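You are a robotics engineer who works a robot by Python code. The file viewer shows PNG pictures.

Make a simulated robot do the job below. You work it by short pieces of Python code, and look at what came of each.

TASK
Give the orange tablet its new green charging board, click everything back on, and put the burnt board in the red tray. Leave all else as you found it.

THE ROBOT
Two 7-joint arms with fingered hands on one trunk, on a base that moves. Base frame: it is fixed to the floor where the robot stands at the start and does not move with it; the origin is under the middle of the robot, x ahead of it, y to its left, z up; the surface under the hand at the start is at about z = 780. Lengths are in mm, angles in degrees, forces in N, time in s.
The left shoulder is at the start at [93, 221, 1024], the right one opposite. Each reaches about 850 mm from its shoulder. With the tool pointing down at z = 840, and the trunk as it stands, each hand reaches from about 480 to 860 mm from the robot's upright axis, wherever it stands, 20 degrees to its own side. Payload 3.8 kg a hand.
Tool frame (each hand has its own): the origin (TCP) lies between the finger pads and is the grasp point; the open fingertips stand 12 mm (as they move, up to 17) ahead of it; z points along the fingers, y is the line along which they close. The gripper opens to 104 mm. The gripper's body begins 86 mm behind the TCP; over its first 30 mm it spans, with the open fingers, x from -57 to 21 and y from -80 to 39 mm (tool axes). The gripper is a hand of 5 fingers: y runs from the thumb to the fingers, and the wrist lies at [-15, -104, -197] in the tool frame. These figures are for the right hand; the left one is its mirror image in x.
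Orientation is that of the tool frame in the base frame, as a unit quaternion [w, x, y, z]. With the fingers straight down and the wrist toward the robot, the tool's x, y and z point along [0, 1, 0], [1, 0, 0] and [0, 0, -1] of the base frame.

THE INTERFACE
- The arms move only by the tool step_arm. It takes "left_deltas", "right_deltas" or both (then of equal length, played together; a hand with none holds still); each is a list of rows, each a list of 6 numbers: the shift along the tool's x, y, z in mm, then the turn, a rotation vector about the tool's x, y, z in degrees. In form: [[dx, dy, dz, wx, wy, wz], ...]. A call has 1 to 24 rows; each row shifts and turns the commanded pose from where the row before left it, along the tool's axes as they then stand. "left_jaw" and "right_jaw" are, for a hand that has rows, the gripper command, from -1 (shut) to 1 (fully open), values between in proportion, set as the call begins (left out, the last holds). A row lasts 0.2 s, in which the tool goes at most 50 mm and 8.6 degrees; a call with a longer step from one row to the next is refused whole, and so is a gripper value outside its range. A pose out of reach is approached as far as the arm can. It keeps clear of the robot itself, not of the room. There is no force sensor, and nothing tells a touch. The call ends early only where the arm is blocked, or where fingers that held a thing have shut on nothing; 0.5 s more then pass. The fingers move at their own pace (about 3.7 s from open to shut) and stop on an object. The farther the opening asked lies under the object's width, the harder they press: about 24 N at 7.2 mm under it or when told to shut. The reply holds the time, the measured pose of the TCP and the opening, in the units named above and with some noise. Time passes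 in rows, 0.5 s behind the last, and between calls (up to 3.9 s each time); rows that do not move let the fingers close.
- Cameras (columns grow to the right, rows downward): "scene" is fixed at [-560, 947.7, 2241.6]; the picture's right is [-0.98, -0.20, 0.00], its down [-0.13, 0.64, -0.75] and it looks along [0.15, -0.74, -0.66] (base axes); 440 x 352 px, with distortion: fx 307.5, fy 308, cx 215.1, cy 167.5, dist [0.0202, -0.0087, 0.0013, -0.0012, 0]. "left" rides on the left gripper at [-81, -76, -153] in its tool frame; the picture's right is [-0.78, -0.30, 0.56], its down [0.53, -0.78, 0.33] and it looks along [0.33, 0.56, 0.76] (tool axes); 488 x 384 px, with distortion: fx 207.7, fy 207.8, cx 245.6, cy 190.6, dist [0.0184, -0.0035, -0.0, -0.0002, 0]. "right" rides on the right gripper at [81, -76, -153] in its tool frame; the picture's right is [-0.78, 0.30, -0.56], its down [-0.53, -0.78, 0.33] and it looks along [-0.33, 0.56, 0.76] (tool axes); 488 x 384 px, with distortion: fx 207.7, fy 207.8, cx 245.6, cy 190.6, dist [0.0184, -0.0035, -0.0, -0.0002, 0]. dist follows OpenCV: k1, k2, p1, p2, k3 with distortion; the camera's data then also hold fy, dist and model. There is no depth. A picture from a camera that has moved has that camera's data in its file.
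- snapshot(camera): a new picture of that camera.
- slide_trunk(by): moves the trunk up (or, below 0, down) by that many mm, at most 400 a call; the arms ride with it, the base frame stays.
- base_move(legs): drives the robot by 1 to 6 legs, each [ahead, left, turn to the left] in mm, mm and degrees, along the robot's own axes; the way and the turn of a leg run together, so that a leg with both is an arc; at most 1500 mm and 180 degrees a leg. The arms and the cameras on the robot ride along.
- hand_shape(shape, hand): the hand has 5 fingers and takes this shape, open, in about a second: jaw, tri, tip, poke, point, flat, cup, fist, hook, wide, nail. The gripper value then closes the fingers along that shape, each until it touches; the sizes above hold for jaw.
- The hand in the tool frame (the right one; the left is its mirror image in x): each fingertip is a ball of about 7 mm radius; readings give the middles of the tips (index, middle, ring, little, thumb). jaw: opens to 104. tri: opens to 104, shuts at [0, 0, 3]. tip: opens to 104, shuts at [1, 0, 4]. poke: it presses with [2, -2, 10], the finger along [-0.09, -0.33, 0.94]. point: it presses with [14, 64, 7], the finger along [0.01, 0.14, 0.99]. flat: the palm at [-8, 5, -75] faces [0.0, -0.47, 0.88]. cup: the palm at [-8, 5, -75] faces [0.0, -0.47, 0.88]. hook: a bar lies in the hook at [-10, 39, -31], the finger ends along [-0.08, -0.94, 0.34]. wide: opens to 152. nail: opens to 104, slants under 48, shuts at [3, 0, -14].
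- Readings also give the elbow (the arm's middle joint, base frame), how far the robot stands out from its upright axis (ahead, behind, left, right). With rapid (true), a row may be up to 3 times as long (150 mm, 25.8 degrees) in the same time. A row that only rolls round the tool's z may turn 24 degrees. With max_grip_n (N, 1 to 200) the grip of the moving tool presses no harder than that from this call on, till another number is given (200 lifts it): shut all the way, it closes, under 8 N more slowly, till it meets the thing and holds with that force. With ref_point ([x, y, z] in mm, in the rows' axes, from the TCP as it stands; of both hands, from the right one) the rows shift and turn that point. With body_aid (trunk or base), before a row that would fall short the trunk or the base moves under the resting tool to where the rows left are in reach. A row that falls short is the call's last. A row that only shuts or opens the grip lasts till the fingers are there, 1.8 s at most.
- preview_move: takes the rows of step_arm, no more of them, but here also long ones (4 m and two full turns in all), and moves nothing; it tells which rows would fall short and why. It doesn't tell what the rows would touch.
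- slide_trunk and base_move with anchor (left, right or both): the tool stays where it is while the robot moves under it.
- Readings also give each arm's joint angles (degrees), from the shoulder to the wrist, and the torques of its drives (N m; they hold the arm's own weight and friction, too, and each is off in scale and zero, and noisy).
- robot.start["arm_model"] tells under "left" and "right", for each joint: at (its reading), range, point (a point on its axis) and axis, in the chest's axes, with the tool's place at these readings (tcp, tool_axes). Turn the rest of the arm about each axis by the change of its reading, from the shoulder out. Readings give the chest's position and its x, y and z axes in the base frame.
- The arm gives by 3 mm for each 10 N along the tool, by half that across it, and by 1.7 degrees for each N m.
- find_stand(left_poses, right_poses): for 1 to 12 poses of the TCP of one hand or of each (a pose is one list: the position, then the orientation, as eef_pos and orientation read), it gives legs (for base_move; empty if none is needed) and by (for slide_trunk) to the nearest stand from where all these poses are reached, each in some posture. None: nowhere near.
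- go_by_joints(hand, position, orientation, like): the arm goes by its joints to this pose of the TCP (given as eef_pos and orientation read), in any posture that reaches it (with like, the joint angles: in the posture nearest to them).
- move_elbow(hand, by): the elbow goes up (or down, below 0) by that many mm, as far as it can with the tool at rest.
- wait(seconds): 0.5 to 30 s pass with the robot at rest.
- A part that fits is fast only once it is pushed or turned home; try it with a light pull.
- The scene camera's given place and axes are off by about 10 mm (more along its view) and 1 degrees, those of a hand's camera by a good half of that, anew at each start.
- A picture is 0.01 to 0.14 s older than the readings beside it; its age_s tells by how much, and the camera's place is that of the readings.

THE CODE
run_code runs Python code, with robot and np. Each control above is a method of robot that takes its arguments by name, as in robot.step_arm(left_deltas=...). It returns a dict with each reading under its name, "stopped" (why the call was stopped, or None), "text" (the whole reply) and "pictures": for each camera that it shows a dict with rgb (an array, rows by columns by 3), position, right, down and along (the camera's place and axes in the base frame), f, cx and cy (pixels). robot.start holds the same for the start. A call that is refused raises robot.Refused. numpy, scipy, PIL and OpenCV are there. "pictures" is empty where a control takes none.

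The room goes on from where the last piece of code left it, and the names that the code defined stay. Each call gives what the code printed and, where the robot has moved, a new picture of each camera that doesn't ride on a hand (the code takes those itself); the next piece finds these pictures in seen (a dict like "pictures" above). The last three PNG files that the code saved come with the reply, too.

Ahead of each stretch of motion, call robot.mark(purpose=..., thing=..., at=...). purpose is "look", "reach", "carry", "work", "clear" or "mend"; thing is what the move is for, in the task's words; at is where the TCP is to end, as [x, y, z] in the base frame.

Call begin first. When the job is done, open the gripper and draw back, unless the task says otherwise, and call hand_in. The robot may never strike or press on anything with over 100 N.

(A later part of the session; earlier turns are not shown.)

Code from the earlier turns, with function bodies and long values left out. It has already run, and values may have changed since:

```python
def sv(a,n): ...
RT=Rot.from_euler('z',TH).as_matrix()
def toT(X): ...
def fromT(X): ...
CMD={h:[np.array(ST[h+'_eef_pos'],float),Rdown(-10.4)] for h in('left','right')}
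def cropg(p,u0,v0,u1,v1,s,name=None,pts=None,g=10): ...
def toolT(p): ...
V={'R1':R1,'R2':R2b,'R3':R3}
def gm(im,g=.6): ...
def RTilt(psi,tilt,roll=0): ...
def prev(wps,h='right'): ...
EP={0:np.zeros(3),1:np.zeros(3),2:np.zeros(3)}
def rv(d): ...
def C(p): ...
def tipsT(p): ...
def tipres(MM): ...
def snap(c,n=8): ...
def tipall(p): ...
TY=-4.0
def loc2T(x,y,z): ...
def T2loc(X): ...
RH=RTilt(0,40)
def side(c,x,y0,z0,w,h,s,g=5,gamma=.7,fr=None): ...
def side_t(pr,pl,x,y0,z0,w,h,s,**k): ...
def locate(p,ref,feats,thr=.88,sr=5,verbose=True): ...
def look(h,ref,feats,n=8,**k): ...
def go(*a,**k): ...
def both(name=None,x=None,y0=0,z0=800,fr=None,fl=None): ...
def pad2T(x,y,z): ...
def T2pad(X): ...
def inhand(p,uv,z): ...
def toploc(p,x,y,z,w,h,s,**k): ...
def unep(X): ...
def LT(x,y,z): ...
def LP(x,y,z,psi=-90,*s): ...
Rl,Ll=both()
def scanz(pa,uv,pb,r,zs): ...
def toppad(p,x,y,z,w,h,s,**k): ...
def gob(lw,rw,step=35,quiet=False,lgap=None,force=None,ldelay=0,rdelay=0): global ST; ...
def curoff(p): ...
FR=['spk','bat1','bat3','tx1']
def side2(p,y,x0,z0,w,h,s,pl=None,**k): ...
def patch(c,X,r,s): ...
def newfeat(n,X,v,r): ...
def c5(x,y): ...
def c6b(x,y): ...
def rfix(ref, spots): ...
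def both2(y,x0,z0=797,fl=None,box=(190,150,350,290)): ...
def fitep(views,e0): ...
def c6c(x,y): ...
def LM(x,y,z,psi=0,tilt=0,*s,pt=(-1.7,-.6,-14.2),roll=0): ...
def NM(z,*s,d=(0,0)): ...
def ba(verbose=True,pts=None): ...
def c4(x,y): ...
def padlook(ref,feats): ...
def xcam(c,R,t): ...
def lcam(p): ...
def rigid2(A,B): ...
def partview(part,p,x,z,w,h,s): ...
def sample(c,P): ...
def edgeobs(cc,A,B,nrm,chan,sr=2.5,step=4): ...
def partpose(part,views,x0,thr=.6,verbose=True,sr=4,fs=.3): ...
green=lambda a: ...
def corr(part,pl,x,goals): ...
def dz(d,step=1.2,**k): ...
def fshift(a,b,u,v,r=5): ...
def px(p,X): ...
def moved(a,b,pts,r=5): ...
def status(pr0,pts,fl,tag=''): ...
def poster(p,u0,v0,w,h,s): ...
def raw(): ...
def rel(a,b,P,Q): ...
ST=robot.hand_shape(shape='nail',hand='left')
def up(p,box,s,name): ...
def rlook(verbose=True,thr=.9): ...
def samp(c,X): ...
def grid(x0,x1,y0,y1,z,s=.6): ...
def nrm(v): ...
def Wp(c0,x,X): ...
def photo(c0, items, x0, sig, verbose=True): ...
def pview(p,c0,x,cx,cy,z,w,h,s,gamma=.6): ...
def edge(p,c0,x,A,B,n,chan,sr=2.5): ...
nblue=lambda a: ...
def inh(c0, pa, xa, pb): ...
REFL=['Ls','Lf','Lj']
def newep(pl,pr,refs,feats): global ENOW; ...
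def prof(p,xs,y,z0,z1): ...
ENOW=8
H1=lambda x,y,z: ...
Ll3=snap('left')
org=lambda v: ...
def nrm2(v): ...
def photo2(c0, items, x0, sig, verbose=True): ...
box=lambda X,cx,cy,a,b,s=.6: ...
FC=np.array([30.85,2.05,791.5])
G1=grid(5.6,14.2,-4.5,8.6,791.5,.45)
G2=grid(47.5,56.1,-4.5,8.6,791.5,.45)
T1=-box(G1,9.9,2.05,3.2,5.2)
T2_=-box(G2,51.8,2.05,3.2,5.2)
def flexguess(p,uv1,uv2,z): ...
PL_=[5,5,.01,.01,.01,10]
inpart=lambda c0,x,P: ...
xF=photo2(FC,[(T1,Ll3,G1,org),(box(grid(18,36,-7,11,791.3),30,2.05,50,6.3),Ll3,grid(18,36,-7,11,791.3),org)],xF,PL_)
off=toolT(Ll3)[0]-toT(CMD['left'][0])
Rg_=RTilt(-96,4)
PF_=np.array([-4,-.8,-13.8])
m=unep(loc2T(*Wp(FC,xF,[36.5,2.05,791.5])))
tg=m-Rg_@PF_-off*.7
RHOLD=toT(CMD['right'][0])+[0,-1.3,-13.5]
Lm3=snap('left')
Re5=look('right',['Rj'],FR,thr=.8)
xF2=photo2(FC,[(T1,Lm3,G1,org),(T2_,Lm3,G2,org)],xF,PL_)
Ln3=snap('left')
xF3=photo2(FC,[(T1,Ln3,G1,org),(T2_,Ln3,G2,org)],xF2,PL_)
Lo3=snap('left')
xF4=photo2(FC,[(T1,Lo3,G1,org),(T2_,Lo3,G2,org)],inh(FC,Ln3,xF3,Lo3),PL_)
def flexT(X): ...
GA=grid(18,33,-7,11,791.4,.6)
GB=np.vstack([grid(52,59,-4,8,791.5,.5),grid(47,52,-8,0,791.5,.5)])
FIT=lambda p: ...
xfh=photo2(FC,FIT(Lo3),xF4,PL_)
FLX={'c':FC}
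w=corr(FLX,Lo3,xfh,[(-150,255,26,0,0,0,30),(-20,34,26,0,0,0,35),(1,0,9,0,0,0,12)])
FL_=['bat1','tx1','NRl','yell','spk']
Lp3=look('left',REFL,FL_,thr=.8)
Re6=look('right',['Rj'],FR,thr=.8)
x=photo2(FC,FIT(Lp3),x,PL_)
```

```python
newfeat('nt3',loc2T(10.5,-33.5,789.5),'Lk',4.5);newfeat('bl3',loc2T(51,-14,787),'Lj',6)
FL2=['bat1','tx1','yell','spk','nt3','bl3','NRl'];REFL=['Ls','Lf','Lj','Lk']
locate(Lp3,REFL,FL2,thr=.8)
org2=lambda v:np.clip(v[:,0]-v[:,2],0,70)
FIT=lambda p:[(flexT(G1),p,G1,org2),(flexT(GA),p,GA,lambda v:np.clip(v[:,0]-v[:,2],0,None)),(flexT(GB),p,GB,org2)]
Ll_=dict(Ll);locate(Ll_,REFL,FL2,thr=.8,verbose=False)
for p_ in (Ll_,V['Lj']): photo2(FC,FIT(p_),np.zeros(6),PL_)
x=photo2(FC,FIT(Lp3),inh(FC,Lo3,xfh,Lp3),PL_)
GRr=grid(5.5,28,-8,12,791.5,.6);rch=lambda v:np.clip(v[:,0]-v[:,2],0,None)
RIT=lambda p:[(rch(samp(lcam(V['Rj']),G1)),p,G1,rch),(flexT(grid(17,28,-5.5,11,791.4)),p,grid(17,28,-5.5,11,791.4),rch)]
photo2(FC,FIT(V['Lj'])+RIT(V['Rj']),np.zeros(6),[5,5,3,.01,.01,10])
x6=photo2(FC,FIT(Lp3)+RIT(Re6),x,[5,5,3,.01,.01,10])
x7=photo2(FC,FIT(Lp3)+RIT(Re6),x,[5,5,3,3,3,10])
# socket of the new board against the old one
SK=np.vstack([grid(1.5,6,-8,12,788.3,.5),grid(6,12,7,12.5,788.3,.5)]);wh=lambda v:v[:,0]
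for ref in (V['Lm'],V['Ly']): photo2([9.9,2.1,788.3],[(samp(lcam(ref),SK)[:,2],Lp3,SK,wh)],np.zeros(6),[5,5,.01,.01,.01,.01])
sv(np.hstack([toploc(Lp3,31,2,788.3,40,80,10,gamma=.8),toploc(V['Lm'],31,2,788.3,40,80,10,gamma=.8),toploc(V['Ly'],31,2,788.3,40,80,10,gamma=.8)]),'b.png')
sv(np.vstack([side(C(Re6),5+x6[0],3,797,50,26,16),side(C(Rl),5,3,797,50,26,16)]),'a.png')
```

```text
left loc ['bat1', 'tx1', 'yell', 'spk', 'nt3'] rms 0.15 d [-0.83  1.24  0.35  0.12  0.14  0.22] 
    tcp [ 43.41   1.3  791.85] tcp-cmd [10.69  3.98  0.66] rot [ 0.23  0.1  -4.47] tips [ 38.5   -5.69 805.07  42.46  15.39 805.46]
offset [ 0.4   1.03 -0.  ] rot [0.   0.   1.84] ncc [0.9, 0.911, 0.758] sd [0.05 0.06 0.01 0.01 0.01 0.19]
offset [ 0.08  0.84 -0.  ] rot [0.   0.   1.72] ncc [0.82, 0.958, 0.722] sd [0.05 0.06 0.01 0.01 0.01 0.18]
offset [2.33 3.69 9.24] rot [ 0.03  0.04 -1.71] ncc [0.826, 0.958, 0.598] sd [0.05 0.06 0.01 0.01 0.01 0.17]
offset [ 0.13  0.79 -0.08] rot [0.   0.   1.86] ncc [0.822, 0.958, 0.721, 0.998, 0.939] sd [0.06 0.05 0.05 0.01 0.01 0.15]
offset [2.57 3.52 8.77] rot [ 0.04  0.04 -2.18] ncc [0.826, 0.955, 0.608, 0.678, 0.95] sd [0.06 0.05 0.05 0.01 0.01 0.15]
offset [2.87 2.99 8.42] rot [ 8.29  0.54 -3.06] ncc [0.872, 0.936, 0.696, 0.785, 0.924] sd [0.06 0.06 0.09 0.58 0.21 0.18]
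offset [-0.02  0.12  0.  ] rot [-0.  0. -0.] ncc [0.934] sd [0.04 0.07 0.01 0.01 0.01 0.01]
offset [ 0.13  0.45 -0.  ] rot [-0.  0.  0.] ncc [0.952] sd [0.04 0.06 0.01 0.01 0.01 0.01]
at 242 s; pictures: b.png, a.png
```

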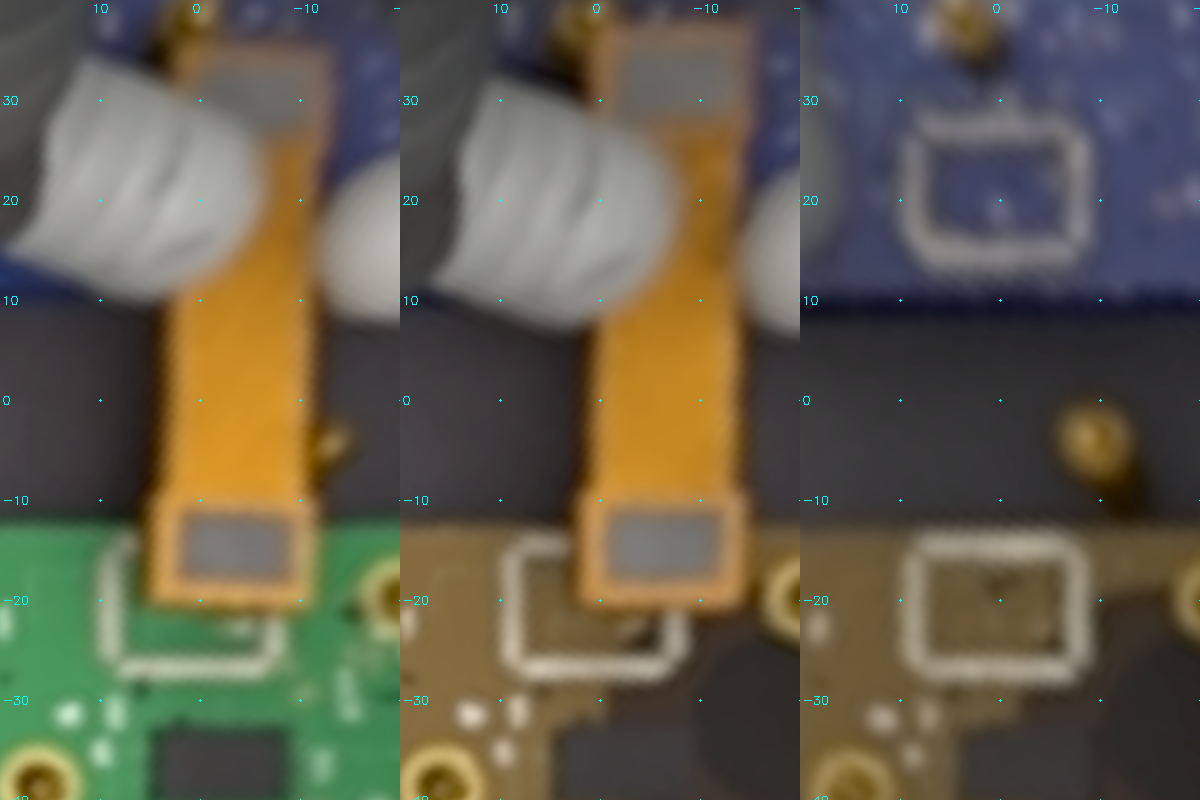

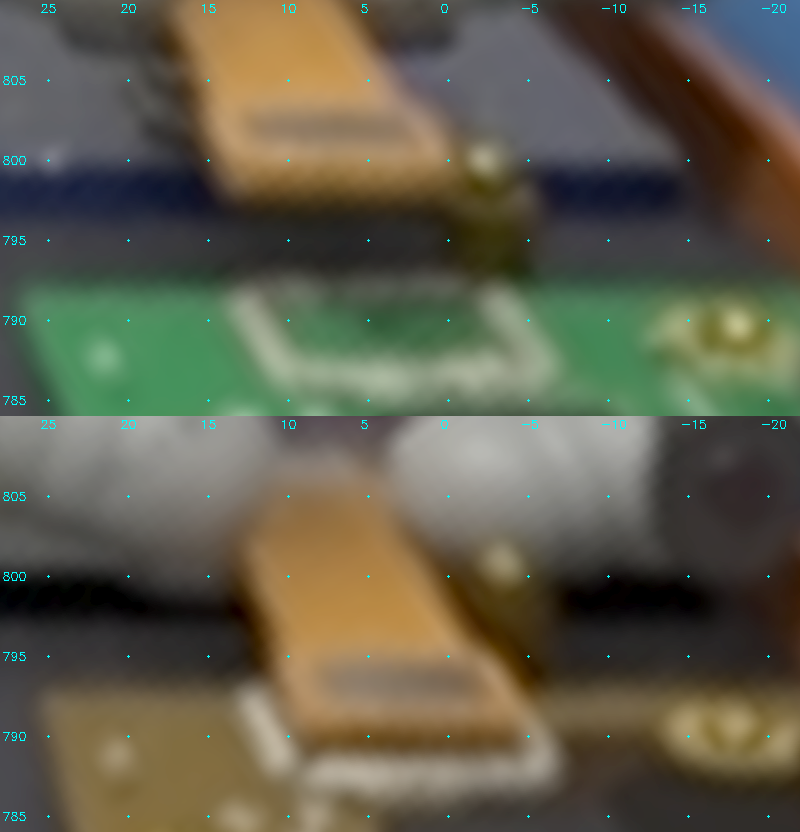

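```python
xe=np.array([2.35,3.3,8.85,2.5,0,-2.4])
go(corr(FLX,Lp3,xe,[(0,0,6,0,0,0,2.5),(0,0,3.6,0,0,0,1.3)]),'left')
Lq3=look('left',REFL,FL2,thr=.8);Re7=look('right',['Rj'],FR,thr=.8,verbose=False)
print('rigid',inh(FC,Lp3,xe,Lq3))
xa=photo2(FC,[(samp(lcam(Lp3),Wp(FC,xe,G)).mean(1) if k else rch(samp(lcam(Lp3),Wp(FC,xe,G))),Lq3,G,(lambda v:v.mean(1)) if k else rch) for G,k in((G1,0),(GA,0),(GB,0))],inh(FC,Lp3,xe,Lq3),PL_)
x6=photo2(FC,FIT(Lq3)+RIT(Re7),xa,[5,5,3,.01,.01,10])
sv(np.hstack([toploc(Lq3,31,2,791.5+xa[2],40,64,10,gamma=.8),toploc(Ll_,31,2,791.5,40,64,10,gamma=.8),toploc(Re7,31,2,791.5+xa[2],40,64,10,gamma=.8)]),'b.png')
sv(np.vstack([side(C(Re7),5,3,797,50,26,16),side(C(Rl),5,3,797,50,26,16)]),'a.png')
```

```text
t 243.4 left pos [ 790.07 -513.55  787.  ] cmd [ 790.55 -513.97  786.12] rot err [ 0.31  0.02 -0.1 ] gap 5.1 tips [-4.2, 8.3, -12.7] [-2.4, -13.0, -14.5]
   q [83.1, 9.2, -53.2, 57.6, 87.7, -77.2, -56.9] tau [17.56, -1.48, 6.11, 4.69, 0.68, 0.52, -0.12]
left loc ['bat1', 'yell', 'spk', 'nt3'] rms 0.19 d [ 1.01  1.35 -0.24  0.1   0.08  0.34] 
    tcp [ 40.45  -0.88 786.76] tcp-cmd [9.74 5.27 0.64] rot [ 0.41  0.04 -4.07] tips [ 35.86  -7.55 800.26  38.78  13.7  799.79]
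rigid [-0.82  0.96  3.59  0.18 -0.07  0.41]
offset [-0.93  0.93  3.59] rot [ 0.18 -0.07  0.62] ncc [0.996, 0.968, 0.847] sd [0.05 0.06 0.01 0.01 0.01 0.2 ]
offset [-0.92  1.41  4.1 ] rot [ 0.18 -0.06  1.65] ncc [0.844, 0.952, 0.752, 0.947, 0.95] sd [0.06 0.06 0.05 0.01 0.01 0.16]
at 243 s; pictures: scene, b.png, a.png
```

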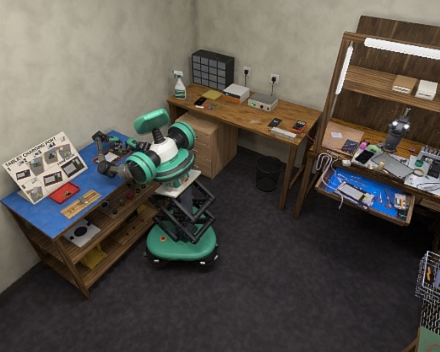

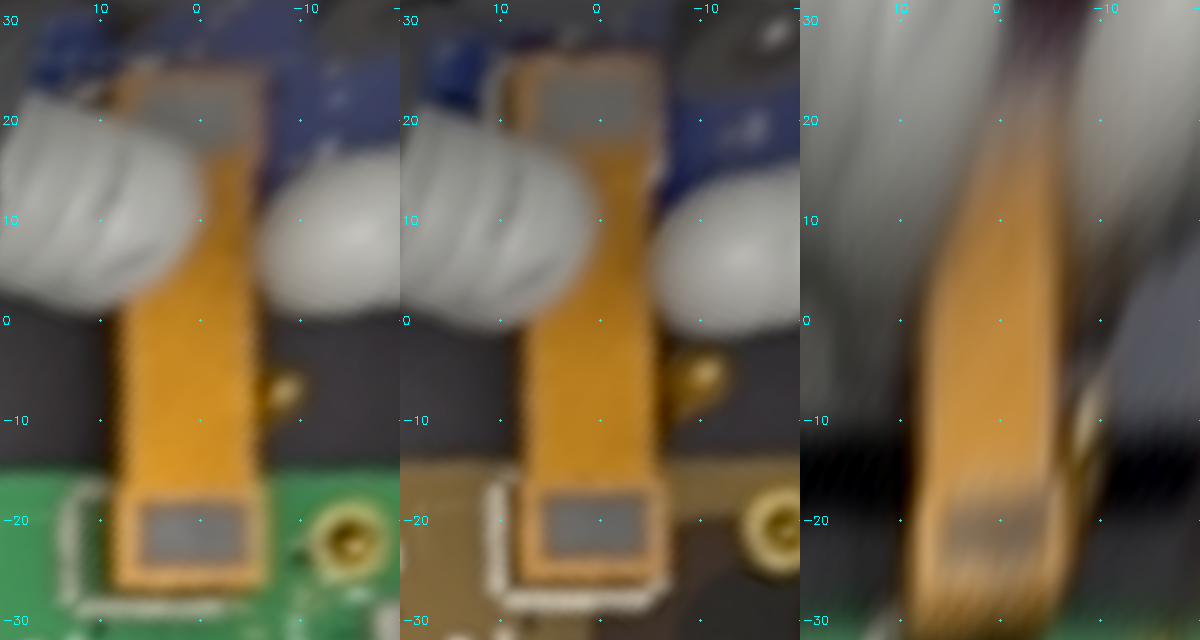

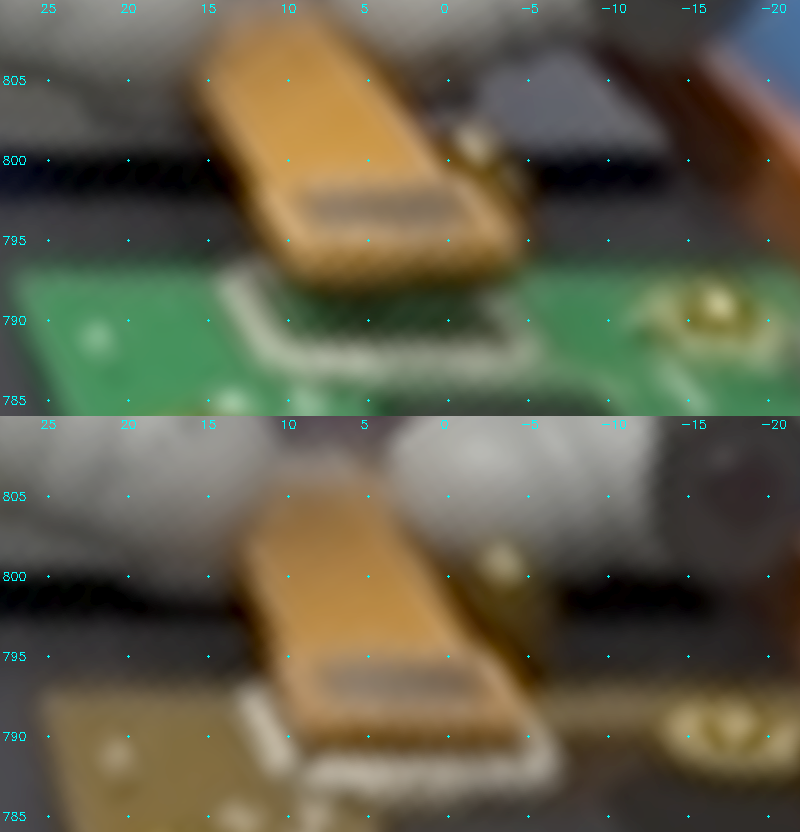

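```python
c=toT(CMD['left'][0])+[.6,-.1,0];Rl_=RT.T@CMD['left'][1]
go([(c-[0,0,1],Rl_),(c-[0,0,4.6],Rl_)],'left',step=1.25)
Lr3=look('left',REFL,FL2,thr=.8);Re8=look('right',['Rj'],FR,thr=.8,verbose=False)
xa=inh(FC,Lp3,xe,Lr3);print('rigid',xa)
x6=photo2(FC,FIT(Lr3)+RIT(Re8),xa,[5,5,3,.01,.01,10])
sv(np.hstack([toploc(Lr3,31,2,791.5,40,64,10,gamma=.8),toploc(Ll_,31,2,791.5,40,64,10,gamma=.8),toploc(Re8,31,2,791.5,40,64,10,gamma=.8)]),'b.png')
sv(np.vstack([side(C(Re8),5,3,797,50,26,16),side(C(Rl),5,3,797,50,26,16)]),'a.png')
```

```text
t 245.1 left pos [ 791.7 -513.3  783.9] cmd [ 791.15 -514.07  781.52] rot err [ 0.31  0.02 -0.1 ] gap 5.5 tips [-4.2, 8.3, -12.7] [-3.2, -13.2, -14.3]
   q [83.0, 8.8, -53.2, 56.9, 87.5, -76.9, -57.4] tau [16.03, -2.54, 5.54, 4.48, 0.69, 0.76, -0.08]
left loc ['bat1', 'yell', 'spk', 'nt3'] rms 0.21 d [ 0.23  0.84 -0.59  0.13  0.05  0.44] 
    tcp [ 41.3   -1.15 783.31] tcp-cmd [9.97 5.04 1.79] rot [ 0.45  0.01 -3.97] tips [ 36.71  -7.84 796.8   38.81  13.63 796.13]
rigid [ 0.02  0.67  0.14  0.22 -0.09  0.51]
offset [-0.01  0.98  0.59] rot [ 0.22 -0.09  2.1 ] ncc [0.851, 0.952, 0.757, 0.902, 0.943] sd [0.06 0.06 0.05 0.01 0.01 0.16]
at 245 s; pictures: scene, b.png, a.png
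```

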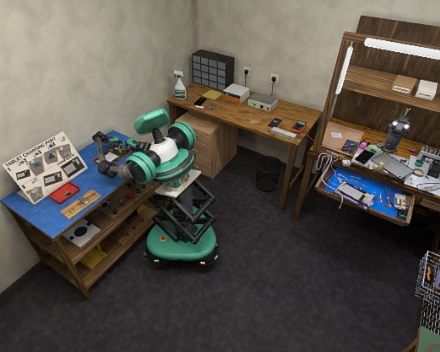

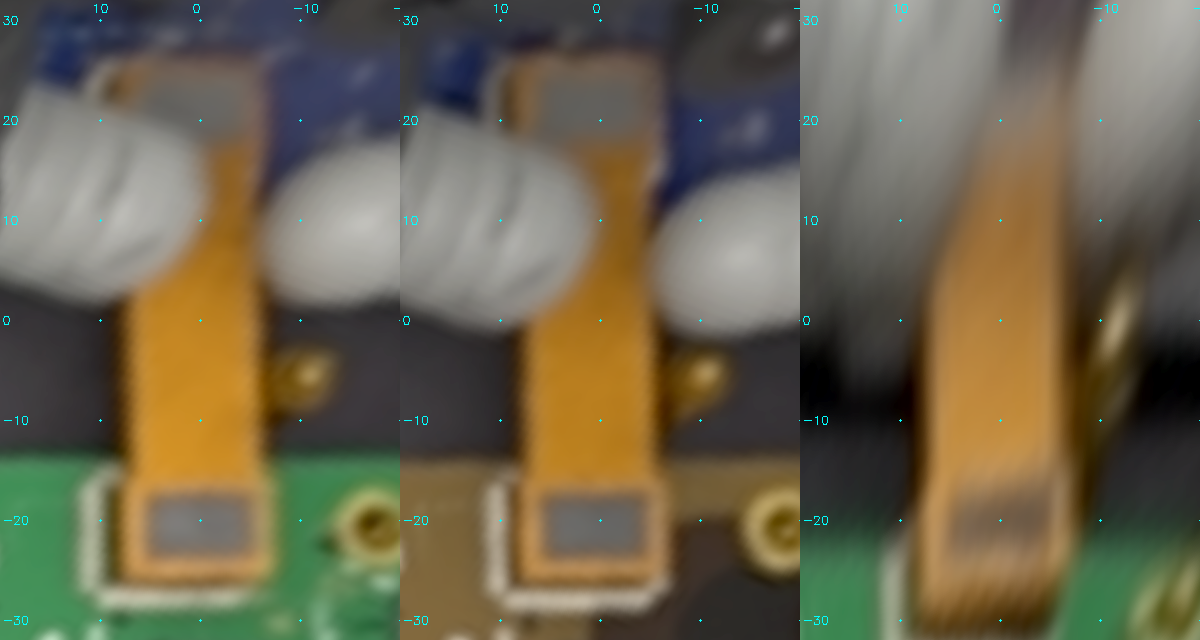

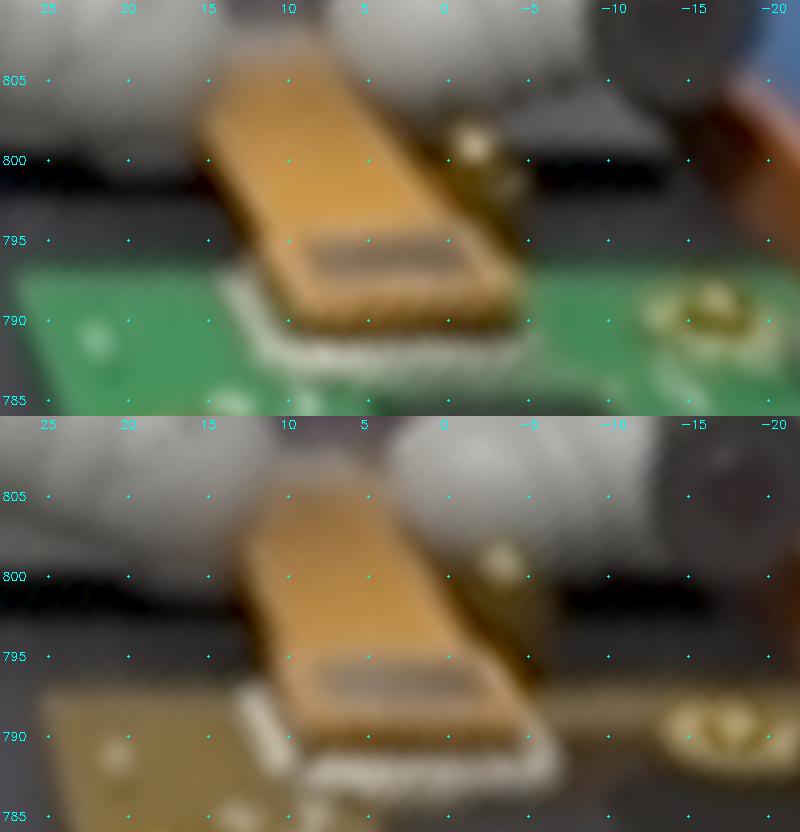

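```python
go(corr(FLX,Lr3,np.zeros(6),[(0,.35,0,0.8,0,-.9,1)]),'left',quiet=True)
Re9=look('right',['Rj'],FR,thr=.8,verbose=False)
robot.mark(purpose='clear',thing='flex cable',at=list(CMD['left'][0]+[0,0,9]))
dz(0,gap=17,hold=2,quiet=True)
Rf0=look('right',['Rj'],FR,thr=.8,verbose=False)
dz(9.5,step=3.2)
Ls3=look('left',REFL,FL2,thr=.8);Rf1=look('right',['Rj'],FR,thr=.8,verbose=False)
x6=photo2(FC,FIT(Ls3)+RIT(Rf1),np.zeros(6),[5,5,3,.01,.01,10])
sv(np.hstack([toploc(Ls3,31,2,791.5,40,64,10,gamma=.8),toploc(V['Lk'],31,2,791.5,40,64,10,gamma=.8),toploc(Rf1,31,2,791.5,40,64,10,gamma=.8)]),'b.png')
sv(np.vstack([side(C(p_),5,3,797,50,26,16) for p_ in (Re9,Rf0,Rf1,V['Rj'])]),'a.png')
```

```text
t 248.8 left pos [ 791.42 -515.26  792.  ] cmd [ 791.09 -513.77  790.97] rot err [-0.06 -0.1   0.05] gap 17.5 tips [-3.1, 15.6, -13.3] [-3.0, -17.5, -14.4]
   q [84.2, 7.9, -53.0, 55.6, 87.8, -78.4, -57.9] tau [17.7, -2.46, 5.79, 4.48, 0.66, 0.46, -0.07]
left loc ['bat1', 'yell', 'spk', 'nt3', 'bl3'] rms 0.15 d [ 0.31  0.88 -0.48  0.1   0.12  0.4 ] 
    tcp [ 41.08  -3.06 791.52] tcp-cmd [9.68 2.85 0.55] rot [ 0.05  0.22 -4.18] tips [ 37.01 -17.01 806.3   39.43  15.94 804.12]
offset [-0.03  0.9  -0.08] rot [0.   0.   1.32] ncc [0.838, 0.957, 0.597, 0.933, 0.937] sd [0.06 0.05 0.06 0.01 0.01 0.13]
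at 249 s; pictures: scene, b.png, a.png
```

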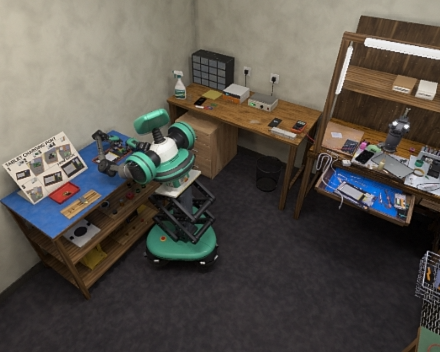

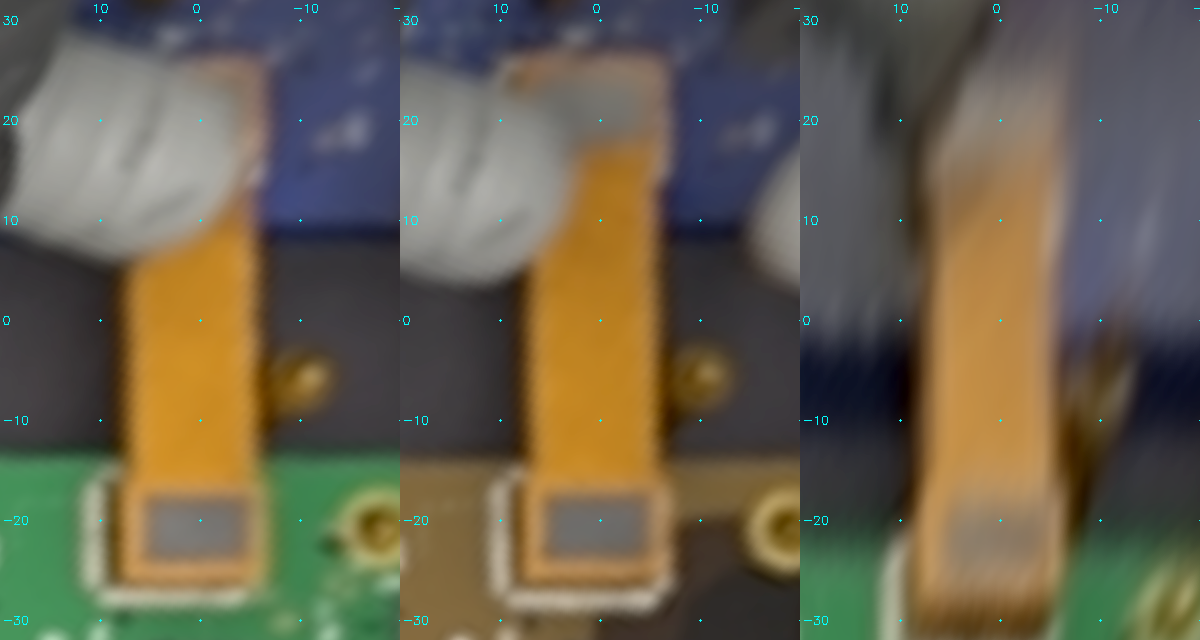

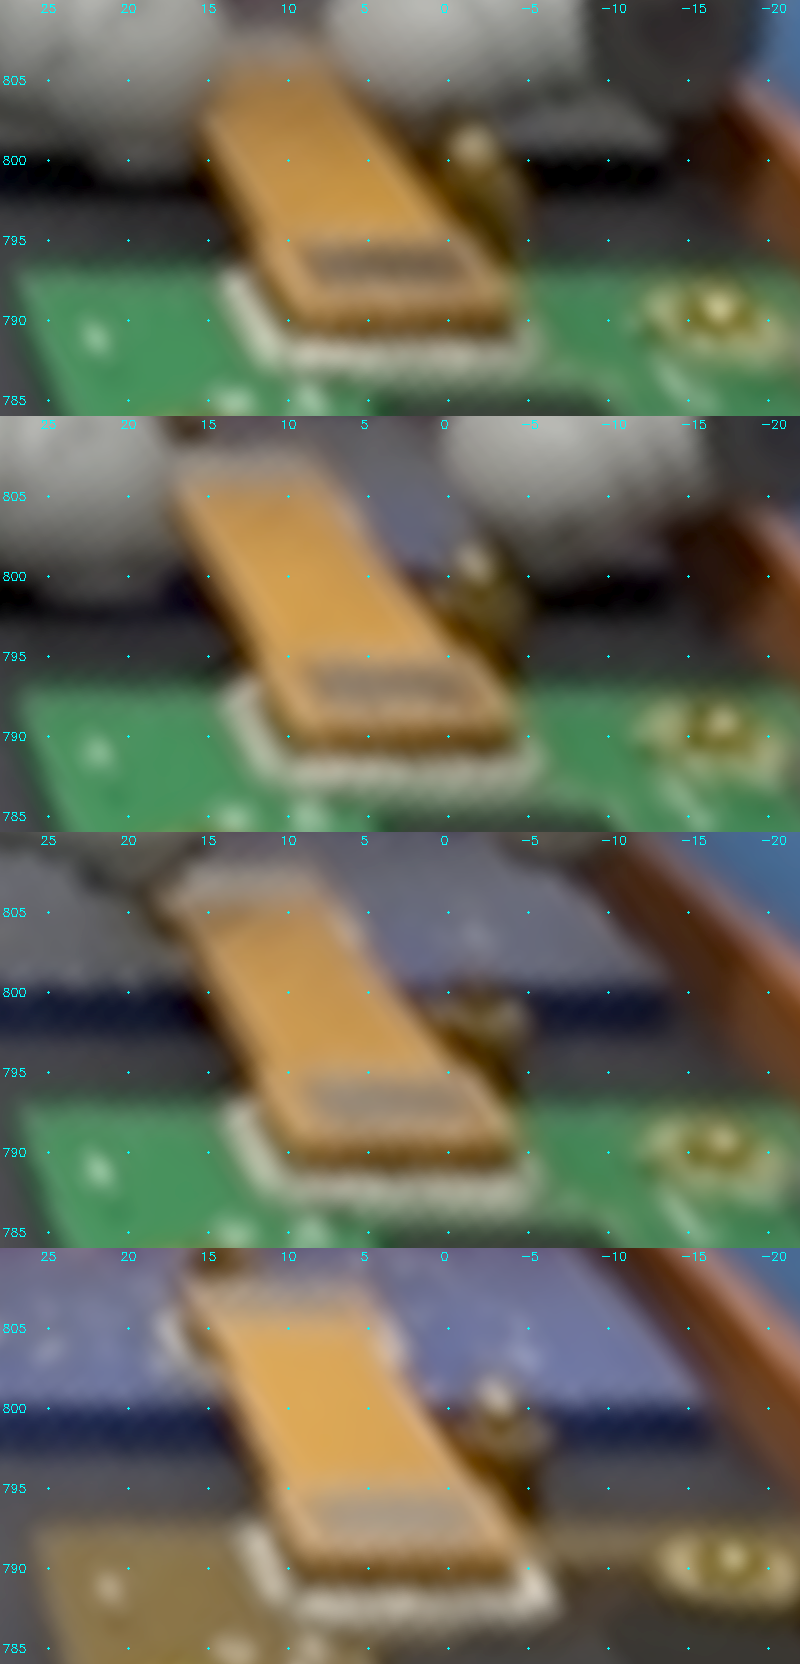

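```python
OFF=(curoff(Ls3)+curoff(Lq3)+curoff(Lp3))/3;print(OFF)
PN=(-3.6,-1.5,-13.8)
w=LM(10,2.4,803.5,-90,6,3.6,pt=PN)
robot.mark(purpose='work',thing='flex cable (press both plugs home)',at=list(fromT(w[0]-[0,0,5])))
go([w],'left',gap=3,force=12)
Lt3=look('left',REFL,FL2,thr=.8);Rf2=look('right',['Rj'],FR,thr=.8,verbose=False)
sv(np.vstack([side_t(Rf2,Lt3,10,0,800,80,40,12),gm(cropg(Lt3,180,165,300,265,8),.75)]),'a.png')
```

```text
[ 1.18  1.58 -0.93]
t 250.8 left pos [ 763.   -514.04  792.1 ] cmd [ 763.05 -513.68  790.86] rot err [-0.03  0.23  0.2 ] gap 4.1 tips [-3.8, 8.8, -13.5] [-2.5, -10.4, -15.0]
   q [80.0, 14.9, -54.8, 71.4, 86.0, -74.4, -46.5] tau [16.44, -1.5, 6.83, 3.74, 0.56, 0.56, -0.13]
left loc ['bat1', 'yell', 'spk'] rms 0.13 d [-0.44  0.35  0.24 -0.03  0.03  0.3 ] 
    tcp [ 11.92  -2.11 792.34] tcp-cmd [8.69 5.74 1.48] rot [-0.06 -0.21 -4.39] tips [  8.08  -9.45 806.68   9.34   9.81 806.15]
at 251 s; pictures: scene, a.png
```

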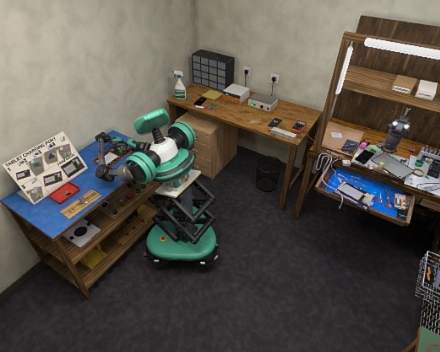

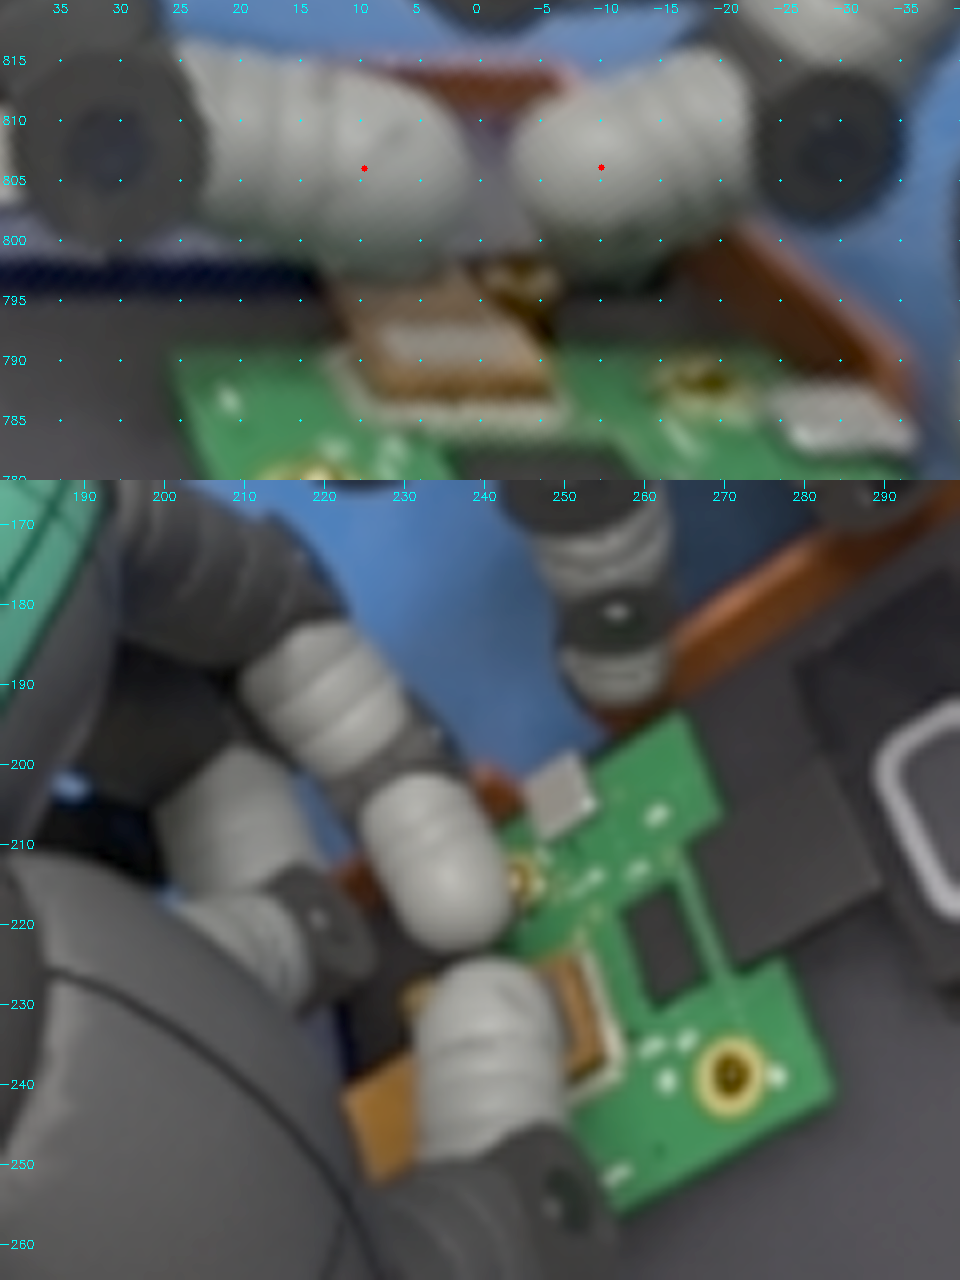

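```python
c=toT(CMD['left'][0])+[.8,2.4,0];Rl_=RT.T@CMD['left'][1]
go([(c-[0,0,2],Rl_,1.2),(c-[0,0,6],Rl_,2),(c-[0,0,18],Rl_,2.4)],'left',jaw=-1,force=5,hold=1)
Lu3=look('left',REFL,FL2,thr=.8);Rf3=look('right',['Rj'],FR,thr=.8,verbose=False)
sv(np.vstack([side_t(Rf3,Lu3,10,0,800,80,40,12),gm(cropg(Lu3,180,165,300,265,8),.75)]),'a.png')
```

```text
t 253.1 left pos [ 764.66 -513.35  782.9 ] cmd [ 763.85 -511.28  772.86] rot err [-0.25  0.27  0.2 ] gap 0.0 tips [-4.5, 5.2, -15.4] [-2.7, -6.7, -16.1]
   q [79.0, 14.9, -54.6, 70.7, 85.8, -73.6, -47.9] tau [8.73, -0.26, 0.99, 1.02, -0.92, -0.51, -0.26]
left loc ['bat1', 'yell', 'spk'] rms 0.14 d [-1.2   1.53  0.11 -0.05  0.01  0.33] 
    tcp [ 12.83  -0.25 783.01] tcp-cmd [ 8.94  5.13 10.15] rot [-0.31 -0.27 -4.35] tips [  8.27  -3.74 798.86  10.04   8.17 798.26]
at 253 s; pictures: scene, a.png
```

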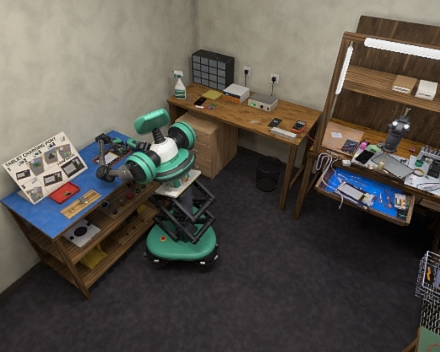

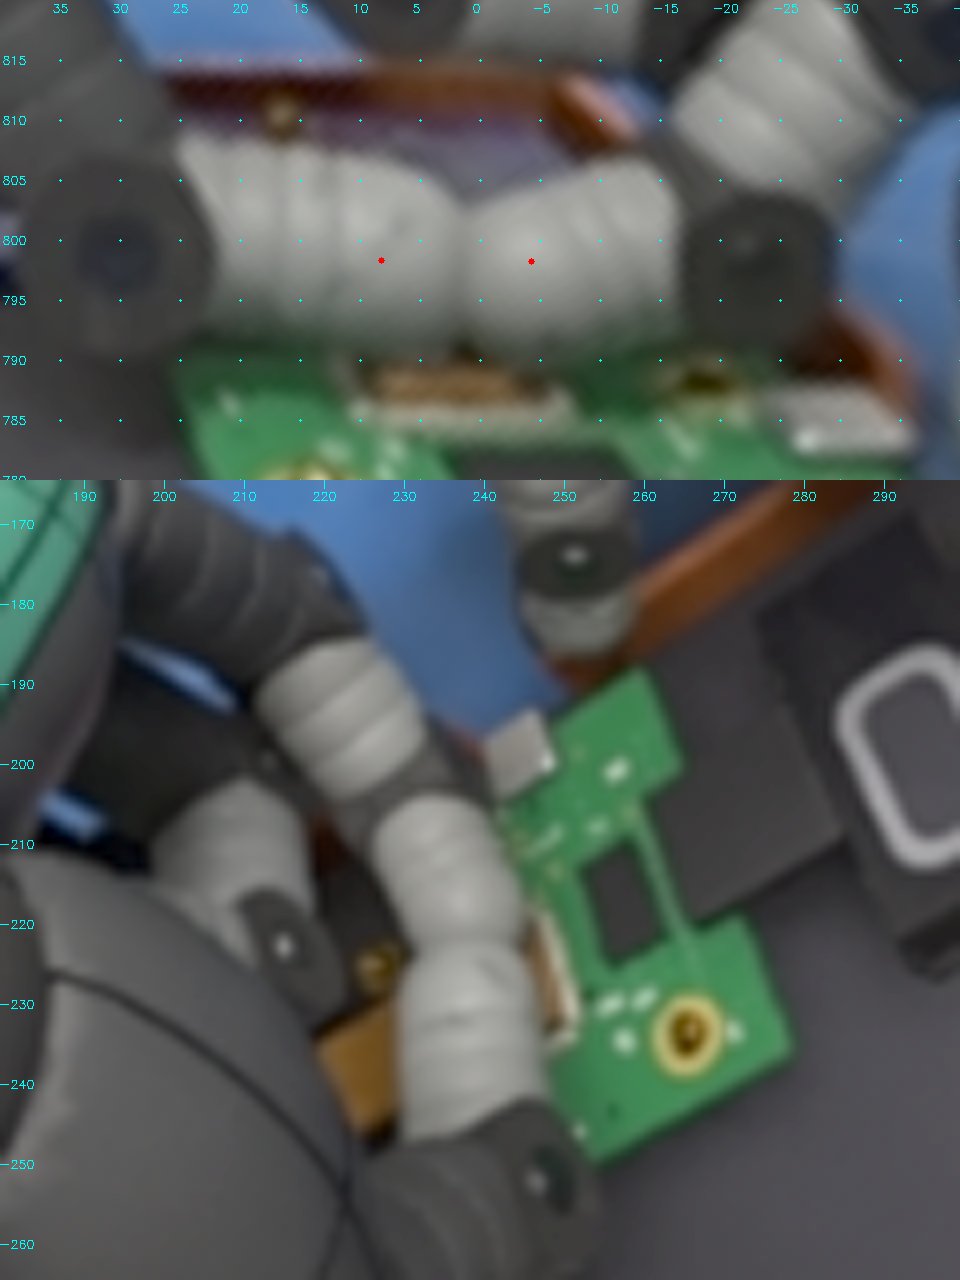

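```python
ax=rv([0,0,TY-EP[ENOW][2]])@np.array([1.,0,0])
c2=c+ax*42.2
go([(c-[0,0,6],Rl_,4),(c+[0,0,1],Rl_,7),(c2+[0,0,1],Rl_,15),(c2-[0,0,2],Rl_,3)],'left',quiet=True)
Lv3=look('left',REFL,FL2,thr=.8);Rf4=look('right',['Rj'],FR,thr=.8,verbose=False)
m=T2loc(tipsT(Lv3)).mean(0);print(m)
photo2(FC,FIT(Lv3)[:2]+RIT(Rf4),np.zeros(6),[5,5,3,.01,.01,1])
c2[:2]+=np.clip(np.array([51.6,2.2])-m[:2],-2,2)*.8
go([(c2-[0,0,6],Rl_,2),(c2-[0,0,18],Rl_,2.4)],'left',hold=1)
Lw3=look('left',REFL,FL2,thr=.8);Rf5=look('right',['Rj'],FR,thr=.8,verbose=False)
photo2(FC,FIT(Lw3)[:2]+RIT(Rf5),np.zeros(6),[5,5,3,.01,.01,1])
sv(np.vstack([side_t(Rf5,Lw3,52,-5,792,100,50,9.6),gm(cropg(Lw3,190,165,310,265,8),.75)]),'a.png')
```

```text
left loc ['bat1', 'tx1', 'yell', 'spk', 'nt3'] rms 1.03 d [-0.53  1.87  0.15  0.14  0.06  0.56] 
    tcp [ 54.64   1.05 789.35] tcp-cmd [8.53 3.13 0.49] rot [ 0.11 -0.18 -4.02] tips [ 50.22  -1.96 804.42  51.91   9.91 804.31]
[ 51.06   3.98 804.37]
offset [ 0.69  0.94 -0.4 ] rot [0.   0.   1.66] ncc [0.873, 0.965, 0.913, 0.935] sd [0.07 0.1  0.06 0.01 0.01 0.32]
t 257.2 left pos [ 806.64 -513.07  782.8 ] cmd [ 806.47 -512.32  772.86] rot err [-0.25  0.27  0.2 ] gap 0.4 tips [-5.7, 4.9, -14.8] [-3.7, -6.1, -17.2]
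   q [84.0, 7.5, -53.0, 53.1, 86.7, -75.0, -57.0] tau [9.22, -1.21, 0.51, 1.31, -0.61, -1.03, -0.16]
left loc ['bat1', 'yell', 'spk', 'nt3'] rms 0.26 d [-0.    0.5  -0.18  0.08  0.05  0.37] 
    tcp [ 56.    -1.39 782.62] tcp-cmd [9.3  2.03 9.75] rot [-0.18 -0.23 -4.32] tips [ 50.25  -4.69 797.83  52.21   6.51 799.05]
offset [ 0.34  1.01 -0.03] rot [0.   0.   1.78] ncc [0.852, 0.956, 0.925, 0.932] sd [0.07 0.1  0.06 0.01 0.01 0.33]
at 257 s; pictures: scene, a.png
```

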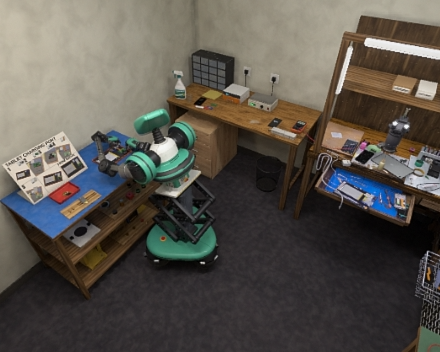

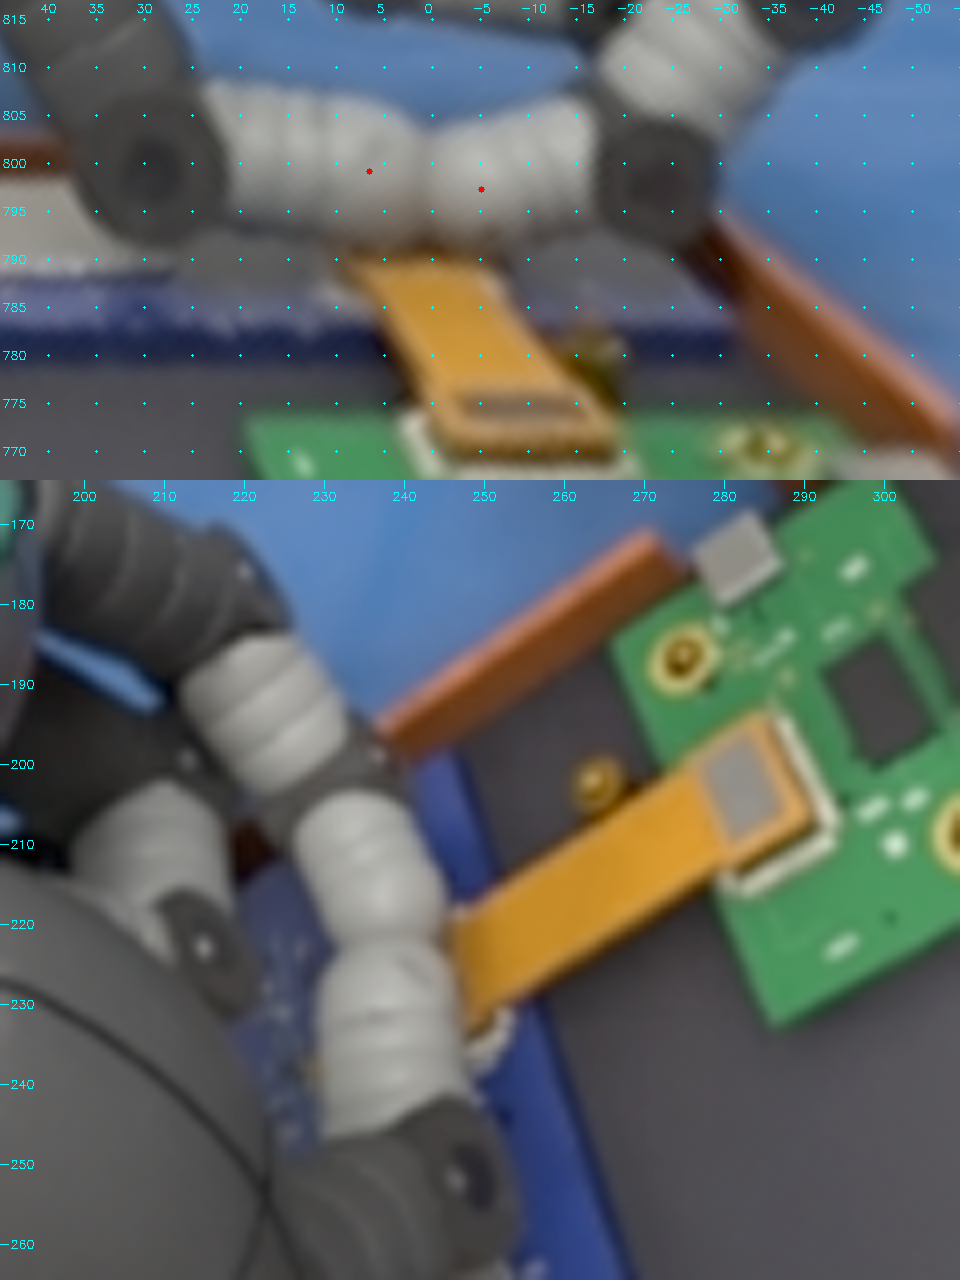

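```python
OFF=(curoff(Lv3)+curoff(Lt3)+curoff(Ls3))/3;print(OFF)
PF_=(-3.3,-1.7,-13.8)
robot.mark(purpose='work',thing='flex cable (light pull check)',at=list(fromT(LM(37,2.2,796.6,-90,5,pt=PF_)[0])))
go([(c2-[0,0,5],Rl_,4.4)],'left',quiet=True)
go([LM(46,2.2,803.5,-90,5,4,pt=PF_),LM(37,2.2,802.5,-90,5,4,pt=PF_)],'left',gap=17,quiet=True)
Lx3=look('left',REFL,FL2,thr=.8);m=T2loc(tipsT(Lx3)).mean(0);print(m,ST['left_finger_gap'])
c=toT(CMD['left'][0])+np.clip(np.array([37.5,2.4,796.6])-m,[-1.5,-1.5,-8],1.5)*[.7,.7,1];Rl_=RT.T@CMD['left'][1]
go([(c,Rl_,2)],'left')
Ly3=look('left',REFL,FL2,thr=.8);Rf6=look('right',['Rj'],FR,thr=.8,verbose=False)
sv(np.vstack([side_t(Rf6,Ly3,37,-2,792,80,40,12),gm(cropg(Ly3,190,165,310,265,8),.75)]),'a.png')
```

```text
[-19.96  -0.42  18.21]
left loc ['bat1', 'yell', 'spk', 'nt3'] rms 0.26 d [-1.03  1.   -0.26  0.12  0.07  0.21] 
    tcp [ 60.96  -1.26 780.64] tcp-cmd [9.84 1.09 9.95] rot [ 0.56 -0.61 -4.44] tips [ 57.33 -15.27 795.43  60.99  16.96 795.79]
[ 59.16   0.85 795.61] 20.6
t 261.0 left pos [ 811.96 -512.05  780.7 ] cmd [ 809.84 -510.55  771.68] rot err [0.43 0.52 0.43] gap 18.9 tips [-3.5, 15.1, -13.7] [-1.5, -15.3, -16.9]
   q [85.1, 6.0, -53.2, 50.2, 85.6, -75.9, -58.0] tau [9.04, -1.12, 1.45, 2.19, 0.07, -0.88, 0.05]
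left loc ['bat1', 'tx1', 'yell', 'spk', 'nt3'] rms 0.93 d [-0.12  2.18  0.22  0.13  0.03  0.71] 
    tcp [ 61.23   1.26 780.92] tcp-cmd [11.33  2.54  9.24] rot [ 0.55 -0.54 -4.19] tips [ 57.67 -12.75 795.71  59.49  17.82 796.57]
at 261 s; pictures: scene, a.png
```

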